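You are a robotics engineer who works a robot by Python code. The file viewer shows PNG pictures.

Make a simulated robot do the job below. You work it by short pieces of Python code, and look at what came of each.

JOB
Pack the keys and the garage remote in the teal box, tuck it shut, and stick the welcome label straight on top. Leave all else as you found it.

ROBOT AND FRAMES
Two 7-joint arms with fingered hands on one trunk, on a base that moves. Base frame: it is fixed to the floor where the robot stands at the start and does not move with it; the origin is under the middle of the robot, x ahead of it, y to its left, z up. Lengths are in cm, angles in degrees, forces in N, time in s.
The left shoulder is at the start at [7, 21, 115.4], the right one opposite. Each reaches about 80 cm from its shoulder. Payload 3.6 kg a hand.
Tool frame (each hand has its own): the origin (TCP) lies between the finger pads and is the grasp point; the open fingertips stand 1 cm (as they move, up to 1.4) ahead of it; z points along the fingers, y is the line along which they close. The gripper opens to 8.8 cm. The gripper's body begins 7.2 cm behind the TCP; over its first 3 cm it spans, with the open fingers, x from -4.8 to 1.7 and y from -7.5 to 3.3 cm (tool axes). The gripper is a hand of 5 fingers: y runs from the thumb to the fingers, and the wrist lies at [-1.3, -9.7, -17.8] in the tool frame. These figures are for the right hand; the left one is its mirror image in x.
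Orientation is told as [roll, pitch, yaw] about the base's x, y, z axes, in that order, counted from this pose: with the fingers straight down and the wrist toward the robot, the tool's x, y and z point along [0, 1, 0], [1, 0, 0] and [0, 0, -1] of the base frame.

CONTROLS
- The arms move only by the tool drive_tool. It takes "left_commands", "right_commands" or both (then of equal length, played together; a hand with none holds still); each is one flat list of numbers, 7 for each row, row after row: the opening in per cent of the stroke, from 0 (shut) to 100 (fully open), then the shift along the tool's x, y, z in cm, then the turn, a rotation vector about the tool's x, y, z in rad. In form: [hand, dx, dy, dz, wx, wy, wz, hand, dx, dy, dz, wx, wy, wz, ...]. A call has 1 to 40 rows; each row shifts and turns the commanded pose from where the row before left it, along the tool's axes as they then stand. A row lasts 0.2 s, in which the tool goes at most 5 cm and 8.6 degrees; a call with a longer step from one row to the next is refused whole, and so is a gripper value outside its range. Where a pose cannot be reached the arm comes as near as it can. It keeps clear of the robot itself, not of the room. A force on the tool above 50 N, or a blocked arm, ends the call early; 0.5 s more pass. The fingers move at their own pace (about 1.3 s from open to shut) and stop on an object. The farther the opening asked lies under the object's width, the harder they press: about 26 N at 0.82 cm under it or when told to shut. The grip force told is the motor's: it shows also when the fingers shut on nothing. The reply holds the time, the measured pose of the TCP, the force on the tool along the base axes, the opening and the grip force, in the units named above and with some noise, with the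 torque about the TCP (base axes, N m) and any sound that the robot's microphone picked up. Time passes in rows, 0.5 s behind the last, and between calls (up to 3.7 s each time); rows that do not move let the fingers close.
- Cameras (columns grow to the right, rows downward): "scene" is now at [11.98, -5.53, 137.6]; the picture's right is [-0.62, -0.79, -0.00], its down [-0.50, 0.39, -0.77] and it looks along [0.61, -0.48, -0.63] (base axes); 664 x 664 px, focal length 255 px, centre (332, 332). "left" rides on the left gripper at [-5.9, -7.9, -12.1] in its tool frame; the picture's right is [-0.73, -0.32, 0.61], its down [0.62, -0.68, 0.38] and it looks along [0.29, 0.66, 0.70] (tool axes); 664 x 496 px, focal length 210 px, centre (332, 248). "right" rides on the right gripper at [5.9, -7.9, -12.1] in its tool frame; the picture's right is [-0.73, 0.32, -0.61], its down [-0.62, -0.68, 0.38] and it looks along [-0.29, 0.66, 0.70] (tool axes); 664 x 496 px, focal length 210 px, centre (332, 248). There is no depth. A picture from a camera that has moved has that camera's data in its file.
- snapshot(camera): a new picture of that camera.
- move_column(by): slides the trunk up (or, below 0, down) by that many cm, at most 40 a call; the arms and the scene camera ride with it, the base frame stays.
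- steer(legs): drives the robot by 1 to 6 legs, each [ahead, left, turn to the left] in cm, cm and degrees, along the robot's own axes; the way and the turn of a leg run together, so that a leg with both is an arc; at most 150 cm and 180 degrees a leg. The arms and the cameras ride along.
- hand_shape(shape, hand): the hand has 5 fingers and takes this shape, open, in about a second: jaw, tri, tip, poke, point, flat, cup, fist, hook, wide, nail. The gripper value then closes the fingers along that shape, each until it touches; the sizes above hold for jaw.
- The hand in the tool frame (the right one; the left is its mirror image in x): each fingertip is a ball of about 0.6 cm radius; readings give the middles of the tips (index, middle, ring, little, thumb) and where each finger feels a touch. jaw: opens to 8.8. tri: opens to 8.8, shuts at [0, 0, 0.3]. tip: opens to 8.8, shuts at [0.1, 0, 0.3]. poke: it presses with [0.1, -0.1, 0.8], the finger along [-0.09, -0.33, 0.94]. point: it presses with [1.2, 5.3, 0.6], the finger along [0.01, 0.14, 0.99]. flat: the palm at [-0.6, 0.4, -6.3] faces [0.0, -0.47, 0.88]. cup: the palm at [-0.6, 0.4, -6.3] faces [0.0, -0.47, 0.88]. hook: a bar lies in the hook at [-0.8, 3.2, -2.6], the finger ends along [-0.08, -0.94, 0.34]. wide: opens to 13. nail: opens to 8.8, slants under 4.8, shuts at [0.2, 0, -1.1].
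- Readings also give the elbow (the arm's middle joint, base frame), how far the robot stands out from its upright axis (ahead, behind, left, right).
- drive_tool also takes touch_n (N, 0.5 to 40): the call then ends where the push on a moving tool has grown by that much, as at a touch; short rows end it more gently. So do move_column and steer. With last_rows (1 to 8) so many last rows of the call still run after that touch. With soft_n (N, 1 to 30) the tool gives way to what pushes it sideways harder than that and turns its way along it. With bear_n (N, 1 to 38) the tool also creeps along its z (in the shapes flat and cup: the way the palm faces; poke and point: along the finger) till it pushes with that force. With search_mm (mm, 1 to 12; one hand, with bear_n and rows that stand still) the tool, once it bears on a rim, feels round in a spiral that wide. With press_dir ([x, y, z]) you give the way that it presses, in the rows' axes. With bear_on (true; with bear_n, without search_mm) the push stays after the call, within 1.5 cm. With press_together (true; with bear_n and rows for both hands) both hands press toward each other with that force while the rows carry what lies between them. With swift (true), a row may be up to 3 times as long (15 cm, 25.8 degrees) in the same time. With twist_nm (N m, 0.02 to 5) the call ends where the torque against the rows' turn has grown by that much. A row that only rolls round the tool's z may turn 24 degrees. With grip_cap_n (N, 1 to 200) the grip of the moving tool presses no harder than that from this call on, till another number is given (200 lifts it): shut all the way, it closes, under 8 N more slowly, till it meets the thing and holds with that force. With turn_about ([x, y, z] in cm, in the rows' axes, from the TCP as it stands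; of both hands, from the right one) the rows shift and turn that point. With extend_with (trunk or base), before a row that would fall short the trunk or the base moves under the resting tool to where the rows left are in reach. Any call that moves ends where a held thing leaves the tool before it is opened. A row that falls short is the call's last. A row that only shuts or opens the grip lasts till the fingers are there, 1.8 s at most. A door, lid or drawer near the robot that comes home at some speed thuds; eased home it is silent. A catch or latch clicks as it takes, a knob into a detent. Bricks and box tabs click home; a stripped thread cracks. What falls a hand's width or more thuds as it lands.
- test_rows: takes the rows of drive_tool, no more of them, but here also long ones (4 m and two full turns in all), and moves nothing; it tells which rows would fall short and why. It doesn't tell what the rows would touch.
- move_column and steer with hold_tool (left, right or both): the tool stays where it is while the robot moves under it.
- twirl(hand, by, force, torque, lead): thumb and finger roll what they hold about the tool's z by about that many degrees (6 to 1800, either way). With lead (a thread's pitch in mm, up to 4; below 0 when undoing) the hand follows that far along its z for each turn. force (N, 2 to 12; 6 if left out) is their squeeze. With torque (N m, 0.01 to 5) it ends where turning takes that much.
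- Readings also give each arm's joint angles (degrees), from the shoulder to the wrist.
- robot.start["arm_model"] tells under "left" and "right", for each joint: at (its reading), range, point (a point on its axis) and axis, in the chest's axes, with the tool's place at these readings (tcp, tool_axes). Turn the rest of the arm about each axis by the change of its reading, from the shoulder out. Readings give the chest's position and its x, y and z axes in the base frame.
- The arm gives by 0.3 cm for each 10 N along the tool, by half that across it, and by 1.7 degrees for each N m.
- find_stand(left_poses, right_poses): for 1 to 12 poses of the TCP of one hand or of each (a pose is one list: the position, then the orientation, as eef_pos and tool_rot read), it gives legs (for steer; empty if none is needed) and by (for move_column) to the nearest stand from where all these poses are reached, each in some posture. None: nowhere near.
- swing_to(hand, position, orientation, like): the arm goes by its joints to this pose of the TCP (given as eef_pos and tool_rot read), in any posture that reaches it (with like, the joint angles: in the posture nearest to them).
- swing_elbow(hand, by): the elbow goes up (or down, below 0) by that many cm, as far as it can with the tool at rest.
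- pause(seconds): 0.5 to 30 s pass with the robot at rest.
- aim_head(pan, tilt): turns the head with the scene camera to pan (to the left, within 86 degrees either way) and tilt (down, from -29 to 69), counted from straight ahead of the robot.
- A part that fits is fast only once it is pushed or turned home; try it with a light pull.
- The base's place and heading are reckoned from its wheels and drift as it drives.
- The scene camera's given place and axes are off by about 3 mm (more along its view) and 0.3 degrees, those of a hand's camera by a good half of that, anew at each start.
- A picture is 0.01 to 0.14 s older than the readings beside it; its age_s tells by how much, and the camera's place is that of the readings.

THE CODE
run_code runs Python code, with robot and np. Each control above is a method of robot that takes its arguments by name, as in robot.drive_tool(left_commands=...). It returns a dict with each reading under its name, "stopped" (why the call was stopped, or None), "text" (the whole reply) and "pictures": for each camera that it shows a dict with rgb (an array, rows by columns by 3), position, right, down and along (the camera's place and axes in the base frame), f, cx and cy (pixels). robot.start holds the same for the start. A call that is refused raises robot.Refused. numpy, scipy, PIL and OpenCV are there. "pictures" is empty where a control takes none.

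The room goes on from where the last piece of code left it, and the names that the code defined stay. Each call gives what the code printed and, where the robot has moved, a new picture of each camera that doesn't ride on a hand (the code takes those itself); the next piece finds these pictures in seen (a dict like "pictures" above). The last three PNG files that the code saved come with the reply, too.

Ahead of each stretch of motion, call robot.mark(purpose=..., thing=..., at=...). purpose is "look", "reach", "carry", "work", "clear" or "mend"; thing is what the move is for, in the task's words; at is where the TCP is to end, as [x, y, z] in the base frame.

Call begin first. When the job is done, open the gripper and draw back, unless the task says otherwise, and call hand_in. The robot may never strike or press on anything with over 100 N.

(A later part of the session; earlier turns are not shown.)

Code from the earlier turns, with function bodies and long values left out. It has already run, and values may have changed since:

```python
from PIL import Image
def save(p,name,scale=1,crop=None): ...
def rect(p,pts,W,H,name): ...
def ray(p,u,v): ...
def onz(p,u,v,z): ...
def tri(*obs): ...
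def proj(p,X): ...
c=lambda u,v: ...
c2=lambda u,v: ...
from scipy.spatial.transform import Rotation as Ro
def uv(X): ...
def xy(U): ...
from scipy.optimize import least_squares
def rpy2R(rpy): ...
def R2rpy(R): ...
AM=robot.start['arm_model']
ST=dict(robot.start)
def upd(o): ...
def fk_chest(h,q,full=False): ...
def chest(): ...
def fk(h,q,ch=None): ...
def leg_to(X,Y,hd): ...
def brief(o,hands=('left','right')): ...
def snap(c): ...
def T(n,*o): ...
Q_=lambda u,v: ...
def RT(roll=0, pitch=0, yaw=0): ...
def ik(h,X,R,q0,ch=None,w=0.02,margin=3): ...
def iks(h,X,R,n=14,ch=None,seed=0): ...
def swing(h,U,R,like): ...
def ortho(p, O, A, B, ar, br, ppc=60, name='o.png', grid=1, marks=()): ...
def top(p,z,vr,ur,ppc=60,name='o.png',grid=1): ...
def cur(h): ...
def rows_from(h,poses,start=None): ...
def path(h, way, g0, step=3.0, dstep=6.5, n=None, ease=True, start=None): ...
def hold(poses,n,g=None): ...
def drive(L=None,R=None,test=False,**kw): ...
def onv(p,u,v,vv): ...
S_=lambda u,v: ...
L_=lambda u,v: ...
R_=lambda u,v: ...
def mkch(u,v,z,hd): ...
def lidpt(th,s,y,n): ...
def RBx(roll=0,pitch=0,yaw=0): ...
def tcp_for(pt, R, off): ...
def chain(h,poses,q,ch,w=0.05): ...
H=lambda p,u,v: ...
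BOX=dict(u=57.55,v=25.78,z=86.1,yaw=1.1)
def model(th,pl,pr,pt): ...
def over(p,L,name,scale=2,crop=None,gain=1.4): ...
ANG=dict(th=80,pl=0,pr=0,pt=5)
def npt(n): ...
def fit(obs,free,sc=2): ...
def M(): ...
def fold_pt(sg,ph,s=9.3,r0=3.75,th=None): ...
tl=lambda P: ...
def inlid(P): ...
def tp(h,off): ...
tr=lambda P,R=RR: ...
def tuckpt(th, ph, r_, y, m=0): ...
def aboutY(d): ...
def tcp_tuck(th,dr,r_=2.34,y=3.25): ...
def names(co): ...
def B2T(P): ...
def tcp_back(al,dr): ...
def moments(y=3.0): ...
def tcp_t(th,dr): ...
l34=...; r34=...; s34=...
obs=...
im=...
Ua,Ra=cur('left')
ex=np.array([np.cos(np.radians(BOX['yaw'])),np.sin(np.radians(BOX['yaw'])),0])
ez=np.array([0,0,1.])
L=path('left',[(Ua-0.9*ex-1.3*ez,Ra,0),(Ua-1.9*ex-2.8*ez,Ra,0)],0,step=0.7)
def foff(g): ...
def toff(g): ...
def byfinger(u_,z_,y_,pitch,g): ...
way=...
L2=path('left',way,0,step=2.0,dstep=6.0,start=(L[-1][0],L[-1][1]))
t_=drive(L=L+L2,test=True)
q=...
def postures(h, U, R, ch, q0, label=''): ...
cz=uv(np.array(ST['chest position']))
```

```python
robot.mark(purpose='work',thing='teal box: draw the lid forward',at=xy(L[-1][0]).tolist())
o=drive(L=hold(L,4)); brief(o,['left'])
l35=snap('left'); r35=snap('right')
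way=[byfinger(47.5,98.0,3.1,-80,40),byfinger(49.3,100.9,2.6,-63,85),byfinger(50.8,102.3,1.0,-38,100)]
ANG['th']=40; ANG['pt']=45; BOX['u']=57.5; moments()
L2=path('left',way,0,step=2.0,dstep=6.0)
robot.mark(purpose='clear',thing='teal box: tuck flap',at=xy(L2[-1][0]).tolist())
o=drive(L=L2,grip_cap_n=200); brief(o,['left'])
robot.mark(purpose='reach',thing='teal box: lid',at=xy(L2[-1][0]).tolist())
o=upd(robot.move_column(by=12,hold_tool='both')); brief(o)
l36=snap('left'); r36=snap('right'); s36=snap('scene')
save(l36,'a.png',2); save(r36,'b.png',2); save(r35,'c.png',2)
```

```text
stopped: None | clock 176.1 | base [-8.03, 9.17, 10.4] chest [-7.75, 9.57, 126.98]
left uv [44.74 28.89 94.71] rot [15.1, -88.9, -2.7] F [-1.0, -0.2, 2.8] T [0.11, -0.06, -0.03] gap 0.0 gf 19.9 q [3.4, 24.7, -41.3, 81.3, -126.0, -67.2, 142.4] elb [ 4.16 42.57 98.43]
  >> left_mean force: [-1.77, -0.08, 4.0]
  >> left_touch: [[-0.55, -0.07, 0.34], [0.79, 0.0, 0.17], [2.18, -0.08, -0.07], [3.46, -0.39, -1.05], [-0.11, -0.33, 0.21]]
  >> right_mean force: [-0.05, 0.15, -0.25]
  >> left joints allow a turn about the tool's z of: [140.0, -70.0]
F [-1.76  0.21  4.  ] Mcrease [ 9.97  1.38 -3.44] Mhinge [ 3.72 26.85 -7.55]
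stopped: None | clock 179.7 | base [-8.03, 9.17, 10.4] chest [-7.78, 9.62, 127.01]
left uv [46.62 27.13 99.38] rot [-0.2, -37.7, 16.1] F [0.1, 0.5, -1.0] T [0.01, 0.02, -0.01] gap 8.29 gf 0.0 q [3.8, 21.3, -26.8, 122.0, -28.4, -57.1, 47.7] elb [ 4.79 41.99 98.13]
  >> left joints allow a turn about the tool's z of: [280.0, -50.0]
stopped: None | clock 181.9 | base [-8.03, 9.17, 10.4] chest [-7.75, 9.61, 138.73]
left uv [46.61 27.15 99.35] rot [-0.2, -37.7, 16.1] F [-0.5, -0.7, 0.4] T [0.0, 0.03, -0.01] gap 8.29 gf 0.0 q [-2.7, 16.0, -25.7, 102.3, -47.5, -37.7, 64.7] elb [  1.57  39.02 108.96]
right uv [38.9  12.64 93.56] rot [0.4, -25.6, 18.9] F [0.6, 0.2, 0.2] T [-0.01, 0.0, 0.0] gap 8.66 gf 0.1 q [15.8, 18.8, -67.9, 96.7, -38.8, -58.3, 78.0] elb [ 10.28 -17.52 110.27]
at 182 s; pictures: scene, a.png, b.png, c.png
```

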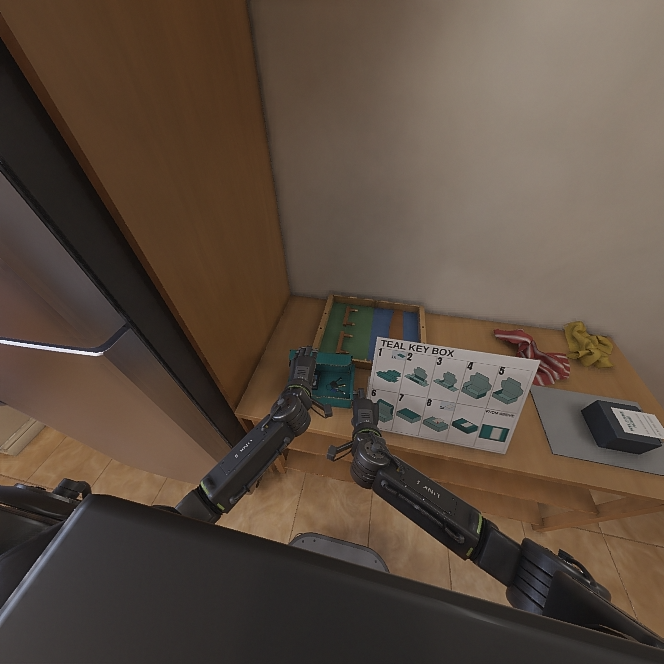

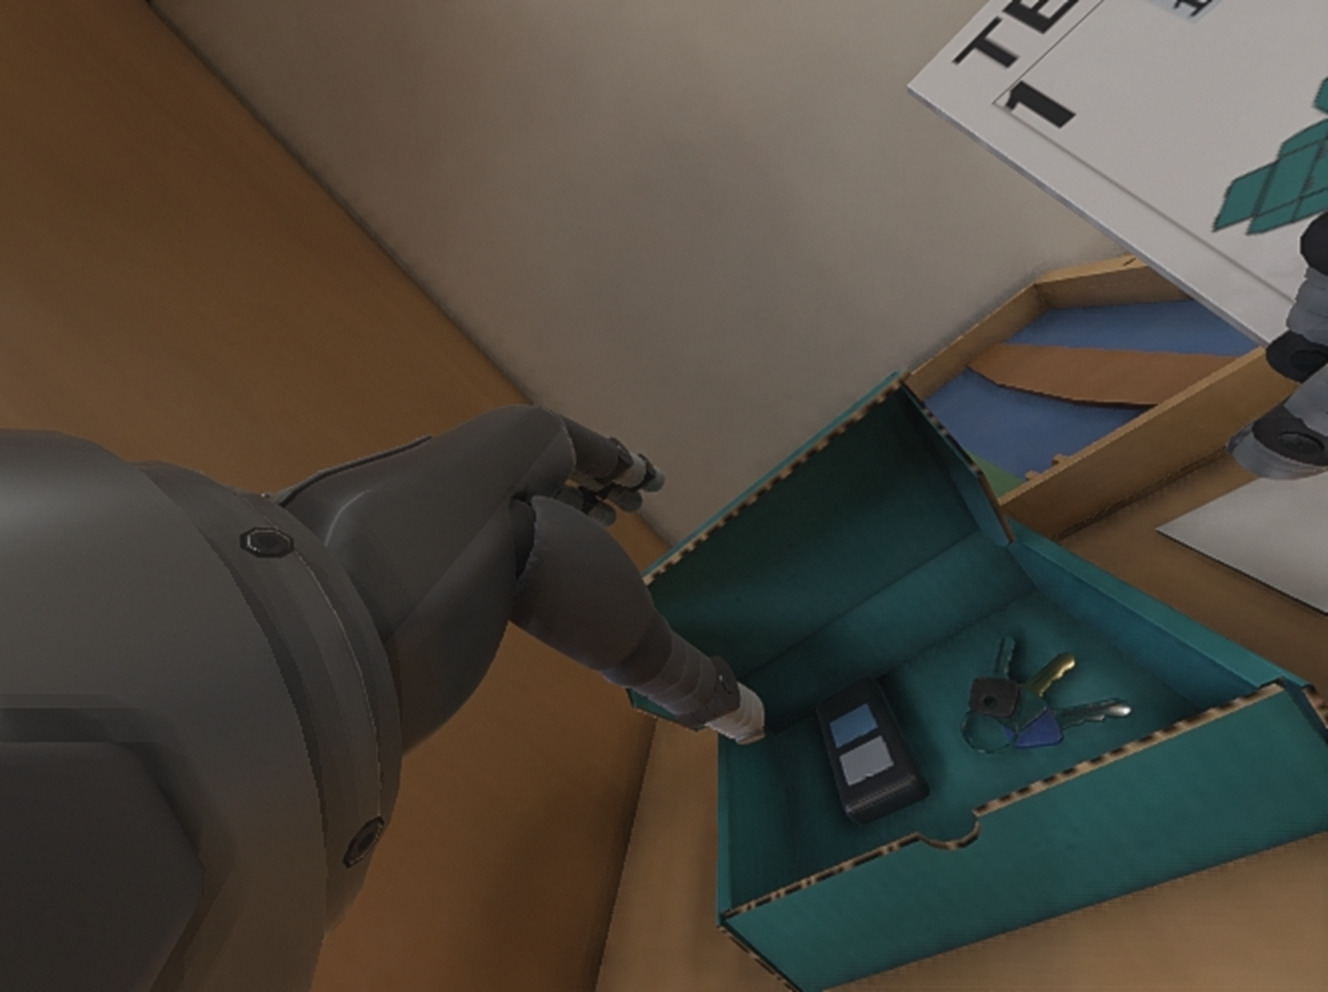

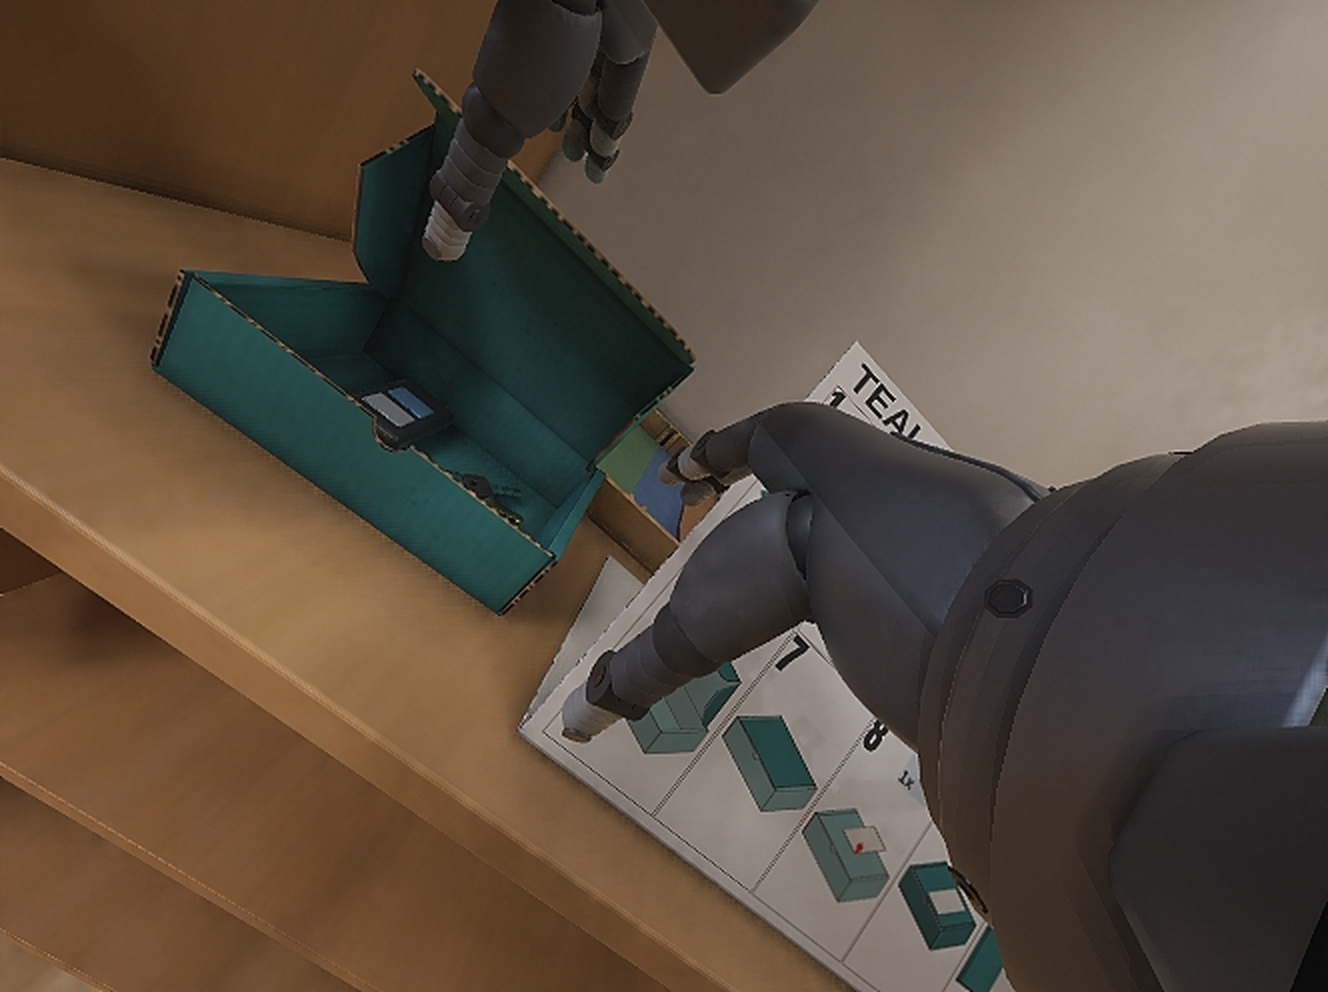

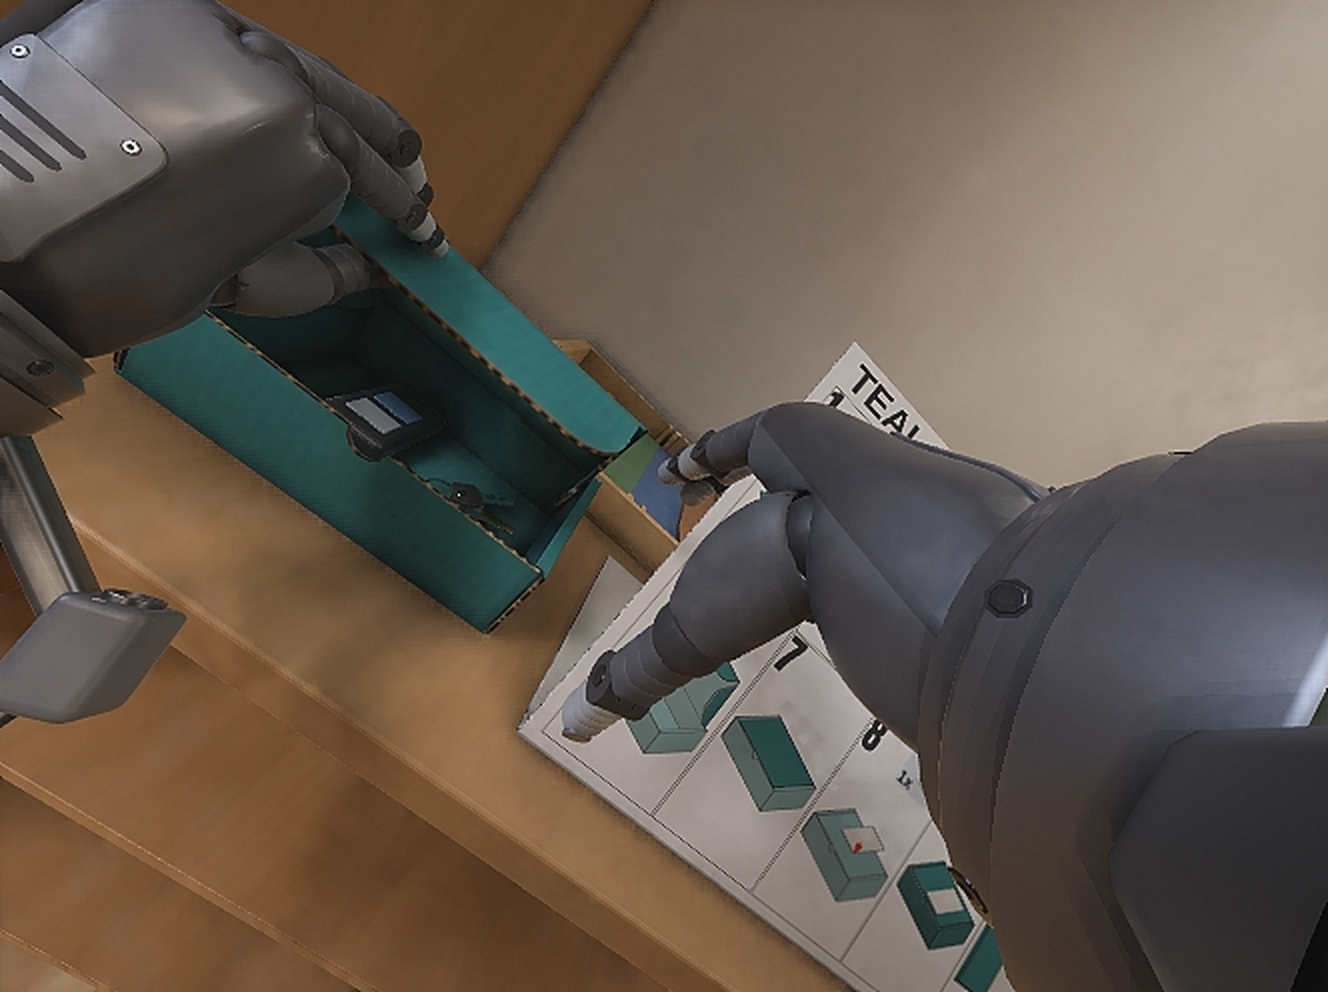

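```python
ANG['th']=70; ANG['pt']=50
obs=[(r36,'FLt',180,270),(r36,'FLb',149,362),(r36,'FRt',556,561),(r36,'FRb',502,616),(r36,'BRt',605,474),(r36,'tcR',696,365),(r36,'teL',419,78),(r36,'wtL',361,166),(r36,'wmL',354,252),(r36,'wrL',433,125),
(l36,'FLt',718,918),(l36,'FRt',1313,686),(l36,'tcR',899,372),(l36,'wtR',978,466),(l36,'wmR',1010,540)]
fit(obs,['u','v','yaw','th','pl','pr','pt'])
over(l36,M(),'a.png',scale=3.5,crop=(290,160,664,496)); over(r36,M(),'b.png',scale=4,crop=(50,20,370,320))
```

```text
{'u': 58.65, 'v': 27.02, 'z': 86.1, 'yaw': 5.78, 'tilt': 0, 'th': 66.57, 'pl': 90.33, 'pr': 98.64, 'pt': 55.97} res px [3.5 5.1 0.7 1.8 0.8 2.9 1.9 1.5 1.1 3.1 5.5 3.6 1.4 2.7 1.2]
at 182 s; pictures: a.png, b.png
```

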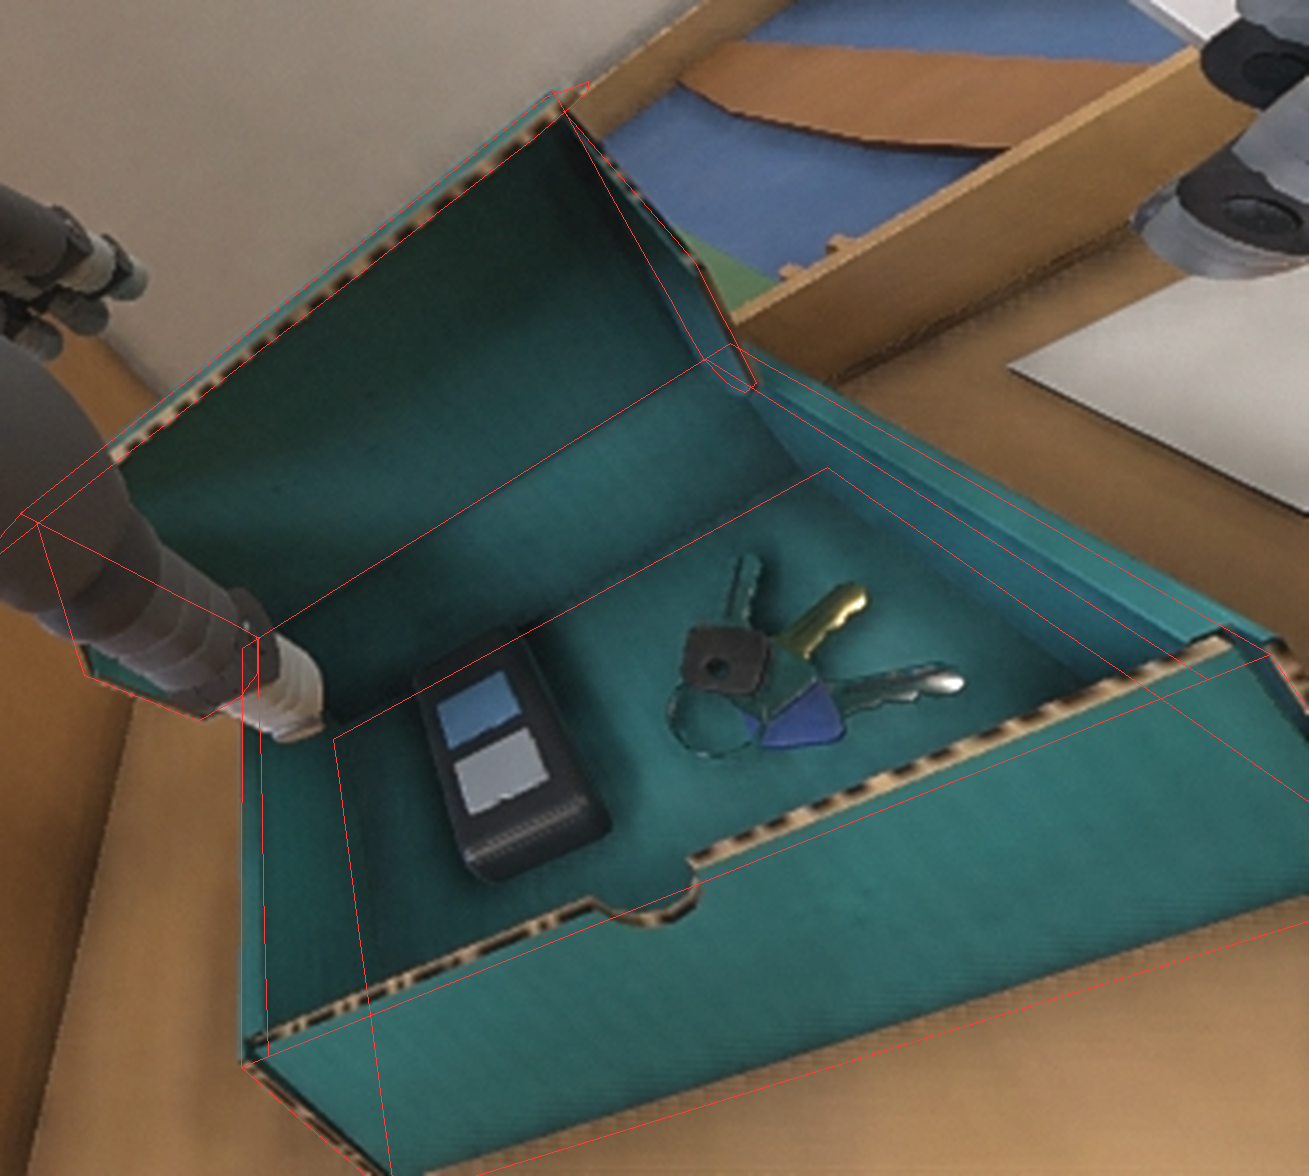

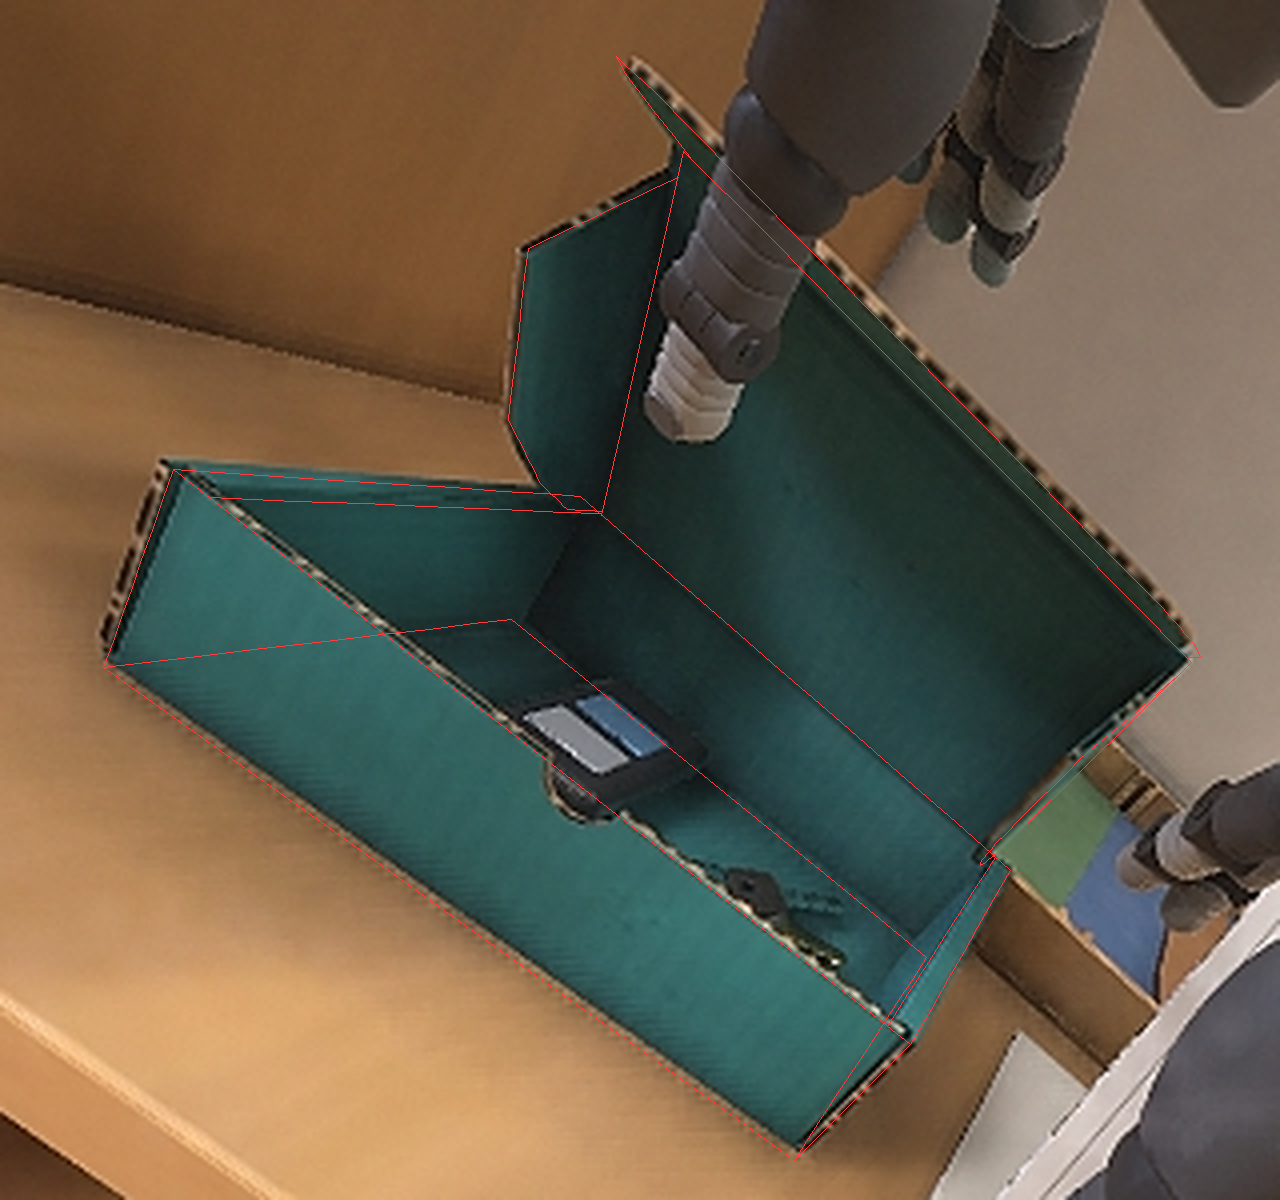

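```python
def inbox(P):
    O=B2T([0,0,0]); return np.array([(np.array(P)-O)@(B2T(e)-O) for e in np.eye(3)])
def tri2(*obs):
    A=np.zeros((3,3)); b=np.zeros(3); rays=[]
    for p,u_,v_ in obs:
        d=np.array(p['along'])+np.array(p['right'])*(u_-p['cx'])/p['f']+np.array(p['down'])*(v_-p['cy'])/p['f']; d/=np.linalg.norm(d)
        Pm=np.eye(3)-np.outer(d,d); A+=Pm; b+=Pm@np.array(p['position']); rays.append((Pm,np.array(p['position'])))
    X=np.linalg.solve(A,b); return uv(X),max(np.linalg.norm(Pm@(X-c)) for Pm,c in rays)
for a,b in [((459.1,417.1),(187.5,208.75)),((488,405.7),(205.5,223.75)),((361,458),(97,137.5)),((640,342),(274.5,277))]:
    P,e=tri2((l36,*a),(r36,*b)); print(P,inbox(P),round(e,2))
print(ST['left_fingertips'])
```

```text
[45.27 26.82 85.93] [-13.33   1.15  -0.17] 0.13
[45.51 24.59 85.85] [-13.32  -1.09  -0.25] 0.15
[44.31 36.43 85.92] [-13.32  10.81  -0.18] 0.13
[46.23 15.33 86.16] [-13.54 -10.38   0.06] 0.21
[[-0.51, 4.92, 0.21], [0.87, 5.06, 0.24], [2.37, 5.04, -0.05], [3.62, 4.83, -1.62], [0.08, -5.02, 0.05]]
at 182 s; pictures: none, as the robot has not moved
```

```python
BOX['u']=58.75
ex=np.array([np.cos(np.radians(BOX['yaw'])),np.sin(np.radians(BOX['yaw'])),0]); ey=np.array([-ex[1],ex[0],0])
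def onlid(th,s,pitch,g,n=-0.72,y=0.0):
    R=RBx(0,pitch,0); return (tcp_for(lidpt(th,s,y,n),R,foff(g)),R,g)
way=[byfinger(53.5,101.3,0.4,-23,100),byfinger(55.3,99.4,0.1,-14,100),onlid(66,12.2,-10,100,-0.9),onlid(58,11.7,-8,100,-0.8),onlid(50,11.2,-5,100),onlid(40,10.6,-2,100),onlid(35,10.35,-1,92),onlid(30,10.1,0,78)]
L=path('left',way,100,step=0.9,dstep=5.0)
for P in L[::2]+[L[-1]]: print(P[0].round(1),round(P[2]),'thumb',inbox(P[0]+uv(P[1]@toff(P[2]))).round(1),'fing',inbox(P[0]+uv(P[1]@foff(P[2]))).round(1))
t_=drive(L=L,test=True); print(len(L),t_['text'])
if 'every row' in t_['text']:
    robot.mark(purpose='work',thing='teal box: lower the lid',at=xy(L[-1][0]).tolist())
    o=drive(L=hold(L,3)); brief(o,['left']); print(o['left_fingertips'])
    l37=snap('left'); r37=snap('right')
    ANG['th']=30
    over(l37,M(),'a.png'); over(r37,M(),'b.png',scale=4,crop=(50,50,370,330))
```

```text
[46.9 27.  99.4] 100 thumb [-15.7   1.1  10.2] fing [-7.6  1.2 16. ]
[48.1 26.6 99.6] 100 thumb [-14.9   0.6  11. ] fing [-6.   0.6 15.6]
[49.7 26.3 99.3] 100 thumb [-13.8   0.2  11.3] fing [-4.3  0.2 14.6]
[50.3 26.2 98. ] 100 thumb [-13.3   0.1  10.6] fing [-3.6  0.1 12.7]
[49.3 26.  96.7] 100 thumb [-14.4  -0.    9.5] fing [-4.6 -0.  11.1]
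[47.9 25.9 95.7] 100 thumb [-15.9   0.    8.8] fing [-5.9  0.   9.9]
[46.7 25.8 94.5] 100 thumb [-17.1   0.    7.8] fing [-7.1  0.   8.4]
[46.1 25.7 93. ] 94 thumb [-17.4   0.    6.6] fing [-8.   0.   6.7]
[46.4 25.8 92.1] 78 thumb [-16.5   0.    5.7] fing [-8.4  0.   5.7]
[46.4 25.8 92.1] 78 thumb [-16.5   0.    5.7] fing [-8.4  0.   5.7]
17 every row is in reach
left fingertips at the last pose, as now bent (base frame): [[46.5, 33.8, 91.8], [46.2, 35.2, 91.7], [45.8, 36.6, 92.0], [45.4, 37.9, 93.6], [36.8, 31.7, 91.9]]
stopped: None | clock 186.1 | base [-8.03, 9.17, 10.4] chest [-7.85, 9.45, 138.99]
left uv [46.53 25.65 92.16] rot [-0.3, -0.5, 15.2] F [-0.6, -1.2, 5.6] T [0.07, -0.27, 0.01] gap 7.86 gf 4.7 q [14.6, 16.9, -31.4, 89.6, -1.0, -63.1, 39.9] elb [ 10.47  39.5  110.69]
  >> left_mean force: [-2.21, -0.48, 5.61]
  >> left_touch: [[-0.35, 4.37, 0.59], [0.84, 4.45, 0.67], [2.35, 4.22, 0.52], -, [-0.09, -3.72, -0.08]]
  >> right_mean force: [0.13, 0.03, 0.1]
  >> left joints allow a turn about the tool's z of: [120.0, -40.0]
[[-0.41, 4.58, 0.15], [0.93, 4.73, 0.29], [2.26, 4.51, -0.02], [3.59, 4.21, -1.23], [-0.05, -4.22, 0.38]]
at 186 s; pictures: scene, a.png, b.png
```

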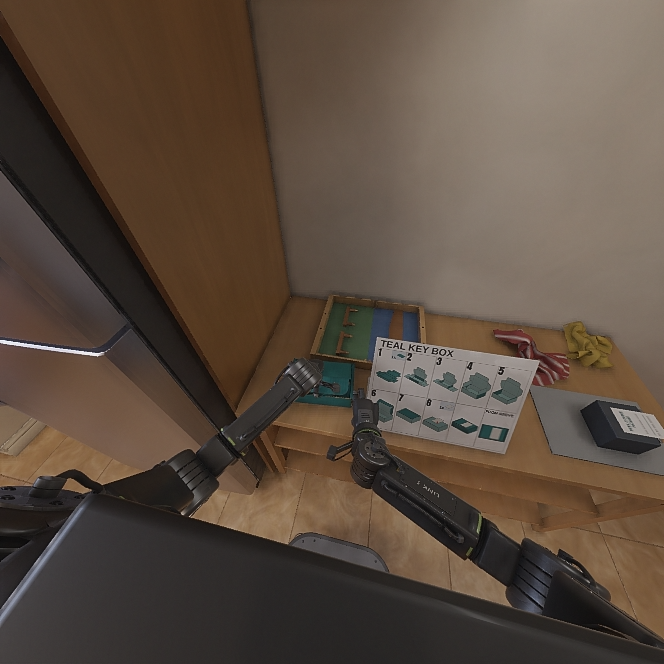

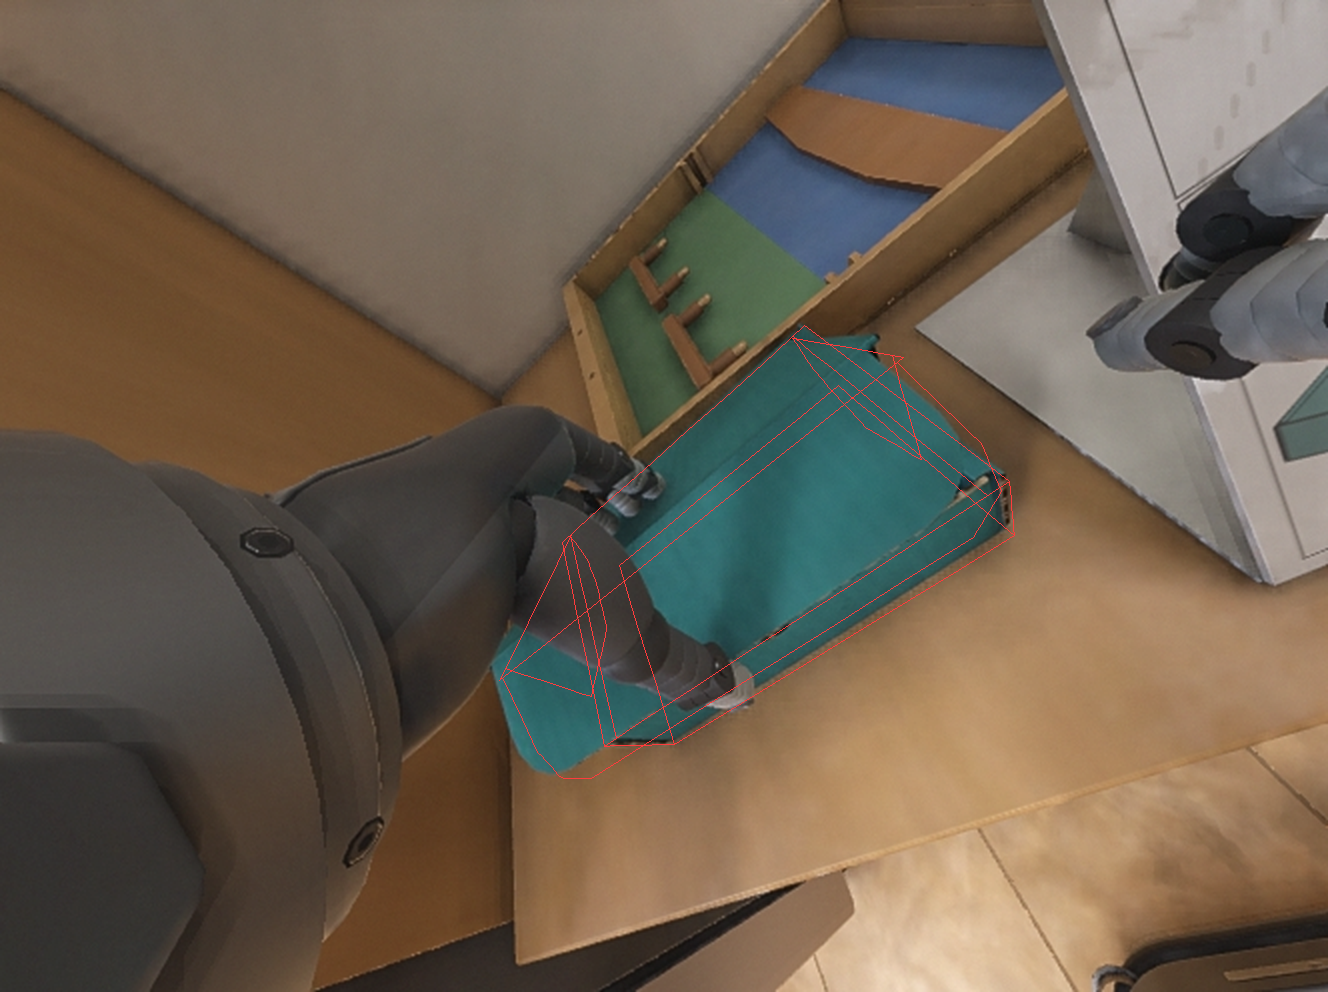

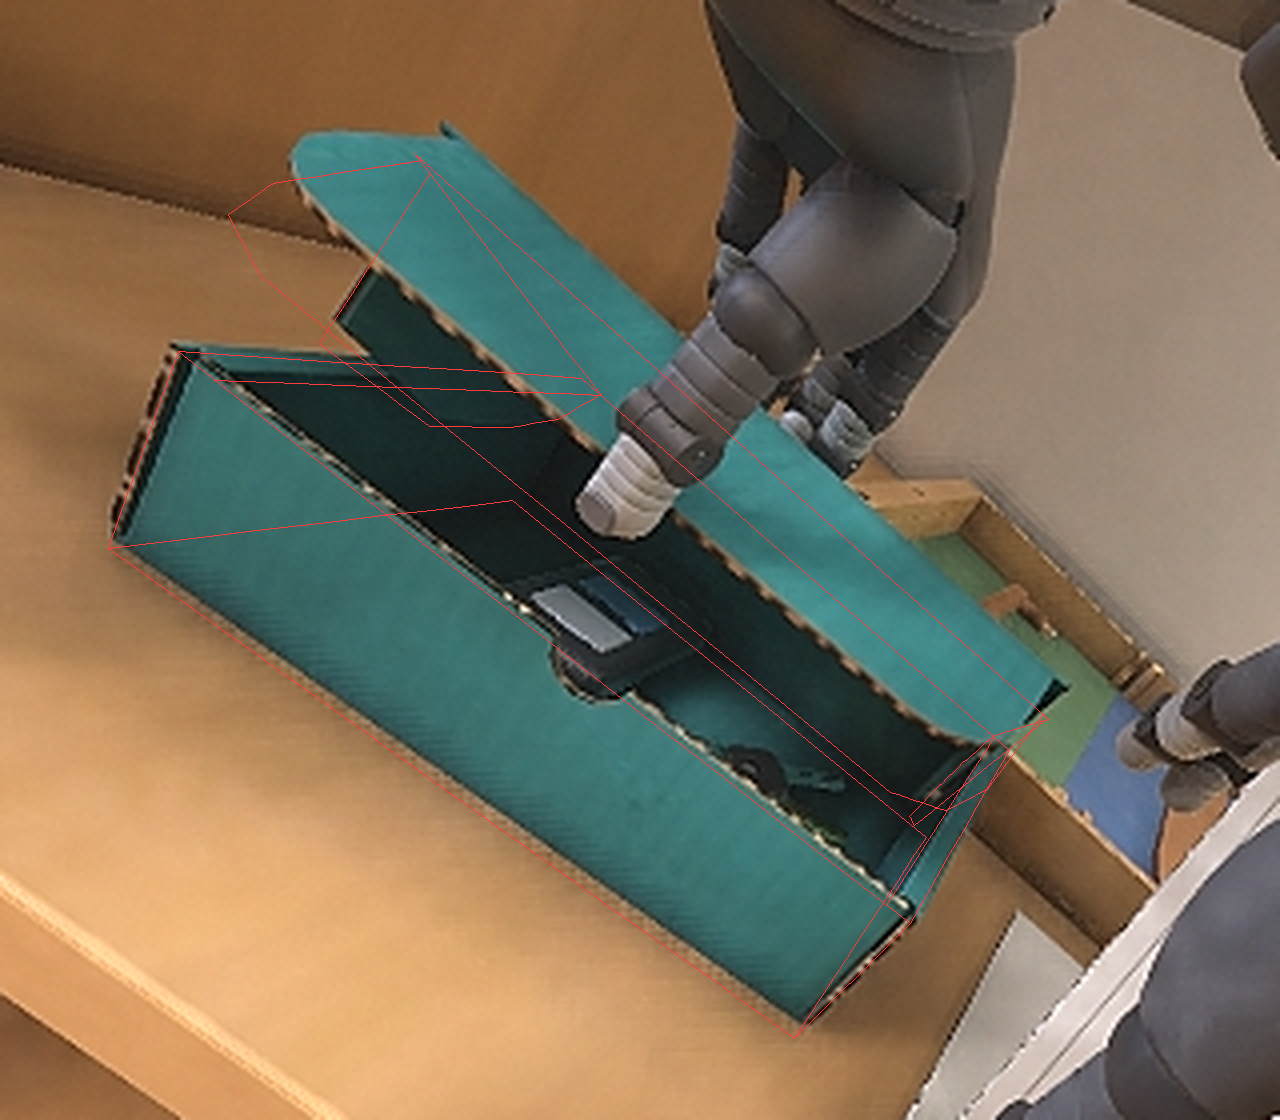

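```python
ANG['th']=35
obs=[(r37,'tcL',321.5,161.5),(r37,'tcR',634,442.5),(r37,'teL',246.5,175),(r37,'teR',582.5,472.5),(r37,'wtL',267.5,260),(r37,'FLt',186.5,273),(r37,'FRt',557.5,556),(r37,'FRb',504,613),
(l37,'tcR',879,336),(l37,'tcL',491,663),(l37,'FRt',1003,472),(l37,'teL',535,768)]
fit(obs,['u','v','yaw','th','pt'])
over(l37,M(),'a.png',scale=4,crop=(230,140,530,400)); over(r37,M(),'b.png',scale=4,crop=(50,50,370,330))
def intuck(P):
    O=tuckpt(ANG['th'],ANG['pt'],0,0,0); return np.array([(np.array(P)-O)@(tuckpt(ANG['th'],ANG['pt'],*e)-O) for e in ((1,0,0),(0,1,0),(0,0,1))])
def tips():
    for i,(t_,c_) in enumerate(zip(ST['left_fingertips'],ST['left_touch'])):
        f=inlid if i<4 else intuck
        print(i,'tip',f(tp('left',t_)).round(2),'box',inbox(tp('left',t_)).round(2),'touch',f(tp('left',c_)).round(2) if c_ is not None and len(np.shape(c_)) else None)
tips(); moments(0)
```

```text
{'u': 59.04, 'v': 27.22, 'z': 86.1, 'yaw': 6.11, 'tilt': 0, 'th': 33.37, 'pl': 90.33, 'pr': 98.64, 'pt': 46.61} res px [1.  2.1 2.  2.7 0.9 3.3 0.7 1.9 1.3 4.4 2.3 1.4]
0 tip [ 9.98 -0.67 -0.56] box [-8.03 -0.67  5.95] touch [ 9.91 -0.61 -0.07]
1 tip [ 9.76  0.67 -0.52] box [-7.87  0.67  5.81] touch [ 9.78  0.58 -0.05]
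2 tip [10.11  2.   -0.66] box [-8.08  2.    6.11] touch [10.04  2.09 -0.05]
3 tip [11.02  3.34 -1.49] box [-8.38  3.34  7.31] touch None
4 tip [ 5.94 -0.25 -0.32] box [-16.82  -0.25   5.64] touch [ 5.36 -0.29  0.02]
F [-2.26 -0.11  5.61] Mcrease [  0.15 -16.74   0.29] Mhinge [-5.69 28.7  -1.18]
at 186 s; pictures: a.png, b.png
```

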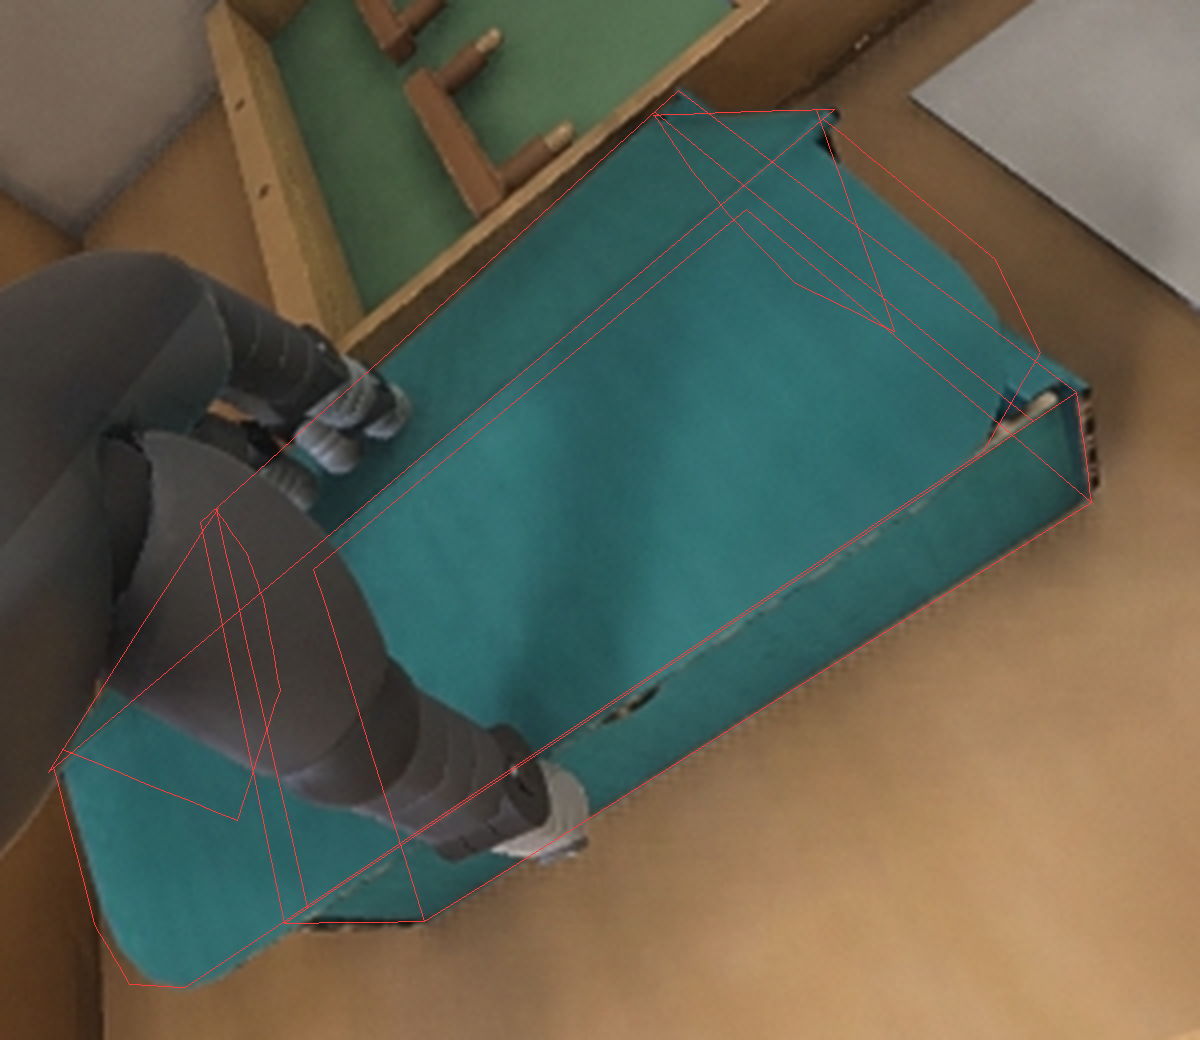

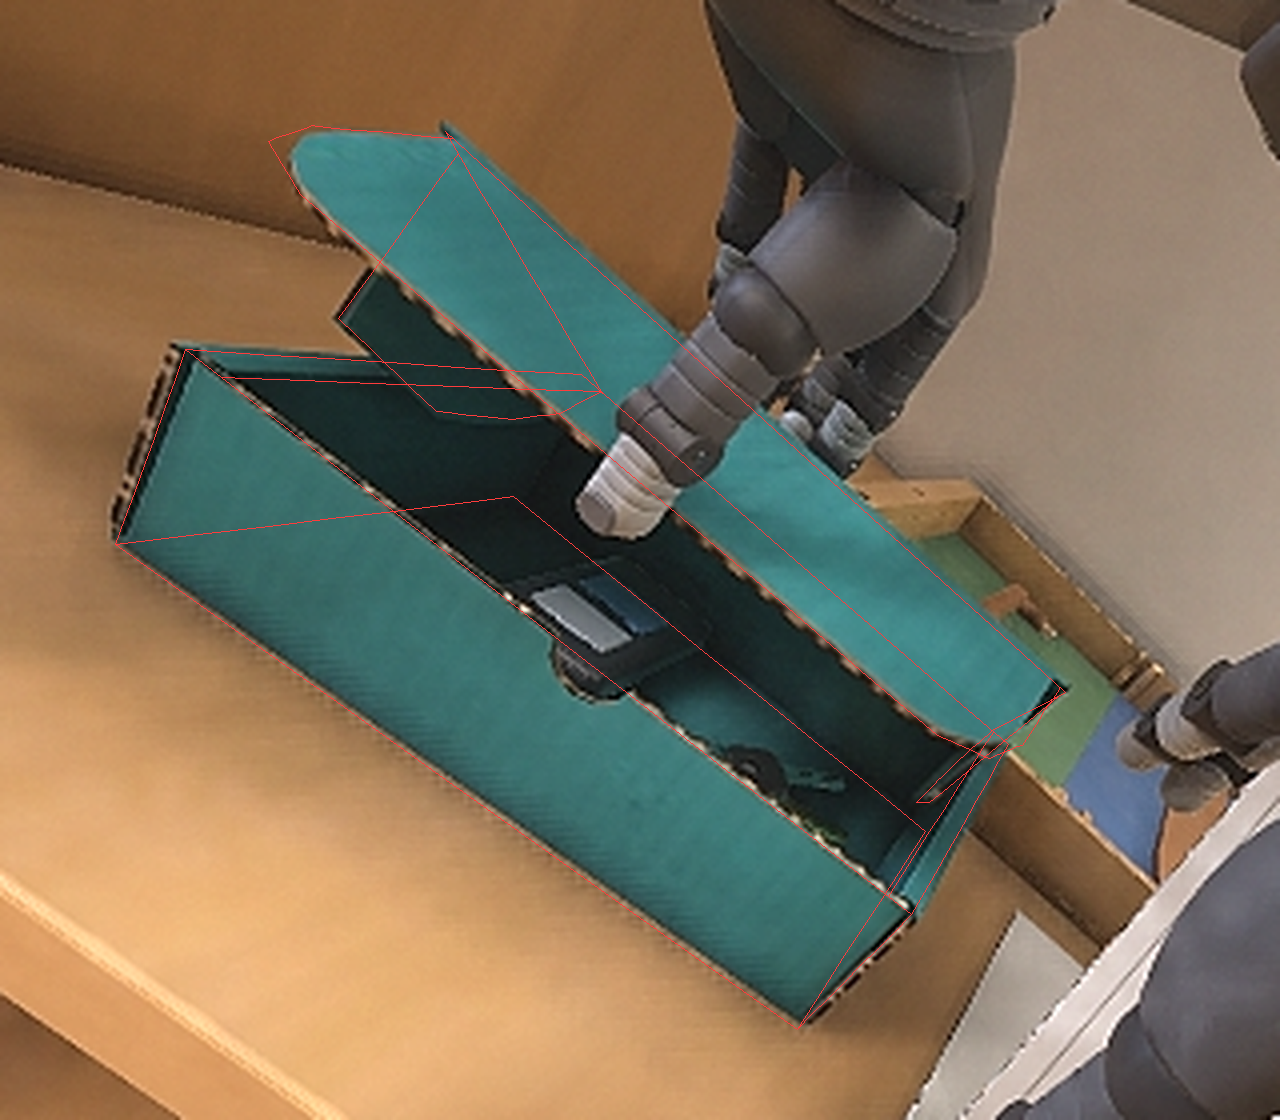

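```python
ex=np.array([np.cos(np.radians(BOX['yaw'])),np.sin(np.radians(BOX['yaw'])),0]); ey=np.array([-ex[1],ex[0],0])
def corner(th,ph,s,r_,df=0.45,dt=0.15,y=-0.15,zf=0.2,zt=0.4):
    Fp=lidpt(th,s,y,-0.58); Tp=tuckpt(th,ph,r_,y,0.62); D=Fp-Tp; d=np.linalg.norm(D)
    g=(d-1.3-df-dt)/0.087; pitch=-np.degrees(np.arctan2(D[2],D@ex))+np.degrees((zt-zf)/d)
    R=RBx(0,pitch,0); return (tcp_for(Fp,R,[0,0.6+0.044*g+df,zf]),R,g),pitch
def fing(th,s,pitch,g,yf,y=-0.15):
    R=RBx(0,pitch,0); return (tcp_for(lidpt(th,s,y,-0.58),R,[0,yf,0.2]),R,g)
for ph in (50,56,65,80,95,111): 
    P,pt_=corner(30,ph,9.95,3.7); print(ph,P[0].round(2),round(P[2]),round(pt_,1))
Pe,pe=corner(30,64,9.95,3.7)
L=[fing(32.8,9.95,1,90,4.8),fing(31.6,9.95,3.5,92,4.95),fing(30.5,9.95,5.5,90,4.9),fing(30,9.95,6,80,4.55),fing(30,9.95,5.5,70,4.13),corner(30,52,9.95,3.7)[0],corner(30,58,9.95,3.7)[0],Pe]
for P in L: print(P[0].round(2),round(P[2]))
t_=drive(L=L,test=True); print(t_['text'])
if 'every row' in t_['text']:
    robot.mark(purpose='work',thing='teal box: fold the tuck in',at=xy(L[-1][0]).tolist())
    o=drive(L=hold(L,3)); brief(o,['left']); print(o['left_fingertips'])
    l38=snap('left'); r38=snap('right')
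    ANG['th']=30; ANG['pt']=64; tips()
    over(l38,M(),'a.png',scale=4,crop=(230,140,530,400)); over(r38,M(),'b.png',scale=4,crop=(50,50,370,330))
```

```text
50 [47.26 25.81 92.13] 57 5.7
56 [47.29 25.81 91.94] 56 2.6
65 [47.37 25.82 91.65] 54 -2.1
80 [47.6  25.84 91.22] 49 -9.9
95 [47.93 25.88 90.87] 43 -17.8
111 [48.36 25.93 90.6 ] 36 -26.3
[46.28 25.7  92.26] 90
[46.03 25.68 92.31] 92
[45.99 25.67 92.32] 90
[46.3  25.7  92.25] 80
[46.71 25.75 92.17] 70
[47.26 25.81 92.07] 57
[47.3  25.81 91.87] 56
[47.36 25.82 91.68] 54
every row is in reach
left fingertips at the last pose, as now bent (base frame): [[46.9, 34.2, 91.3], [46.7, 35.5, 91.3], [46.1, 36.8, 91.6], [45.4, 37.9, 92.9], [38.3, 32.2, 91.1]]
stopped: None | clock 188.9 | base [-8.03, 9.17, 10.4] chest [-7.69, 9.54, 139.04]
left uv [47.29 25.76 91.44] rot [0.4, -1.0, 15.6] F [-1.4, -0.5, 1.9] T [-0.01, -0.01, -0.02] gap 4.27 gf 3.4 q [15.6, 15.8, -31.4, 86.7, -2.3, -61.8, 40.0] elb [ 10.74  39.03 110.84]
  >> left_mean force: [-0.87, -0.06, 1.87]
  >> left_touch: [[-0.55, 2.75, 0.82], [0.76, 3.0, 1.0], -, -, [0.03, -2.14, 0.63]]
  >> right_mean force: [-0.2, -0.05, -0.11]
  >> left joints allow a turn about the tool's z of: [120.0, -50.0]
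[[-0.51, 2.72, 0.32], [0.92, 3.02, 0.29], [2.32, 2.6, 0.0], [3.46, 2.84, -1.02], [-0.04, -2.39, 0.28]]
0 tip [10.42 -0.71  0.17] box [-9.11 -0.71  5.06] touch [10.14 -0.75  0.58]
1 tip [10.19  0.72 -0.02] box [-8.81  0.72  5.11] touch [9.84 0.56 0.6 ]
2 tip [10.7   2.12 -0.06] box [-9.24  2.12  5.4 ] touch None
3 tip [11.03  3.25 -1.06] box [-9.02  3.25  6.43] touch None
4 tip [ 3.16 -0.24  0.16] box [-14.22  -0.24   5.02] touch [ 3.14 -0.17 -0.27]
at 189 s; pictures: scene, a.png, b.png
```

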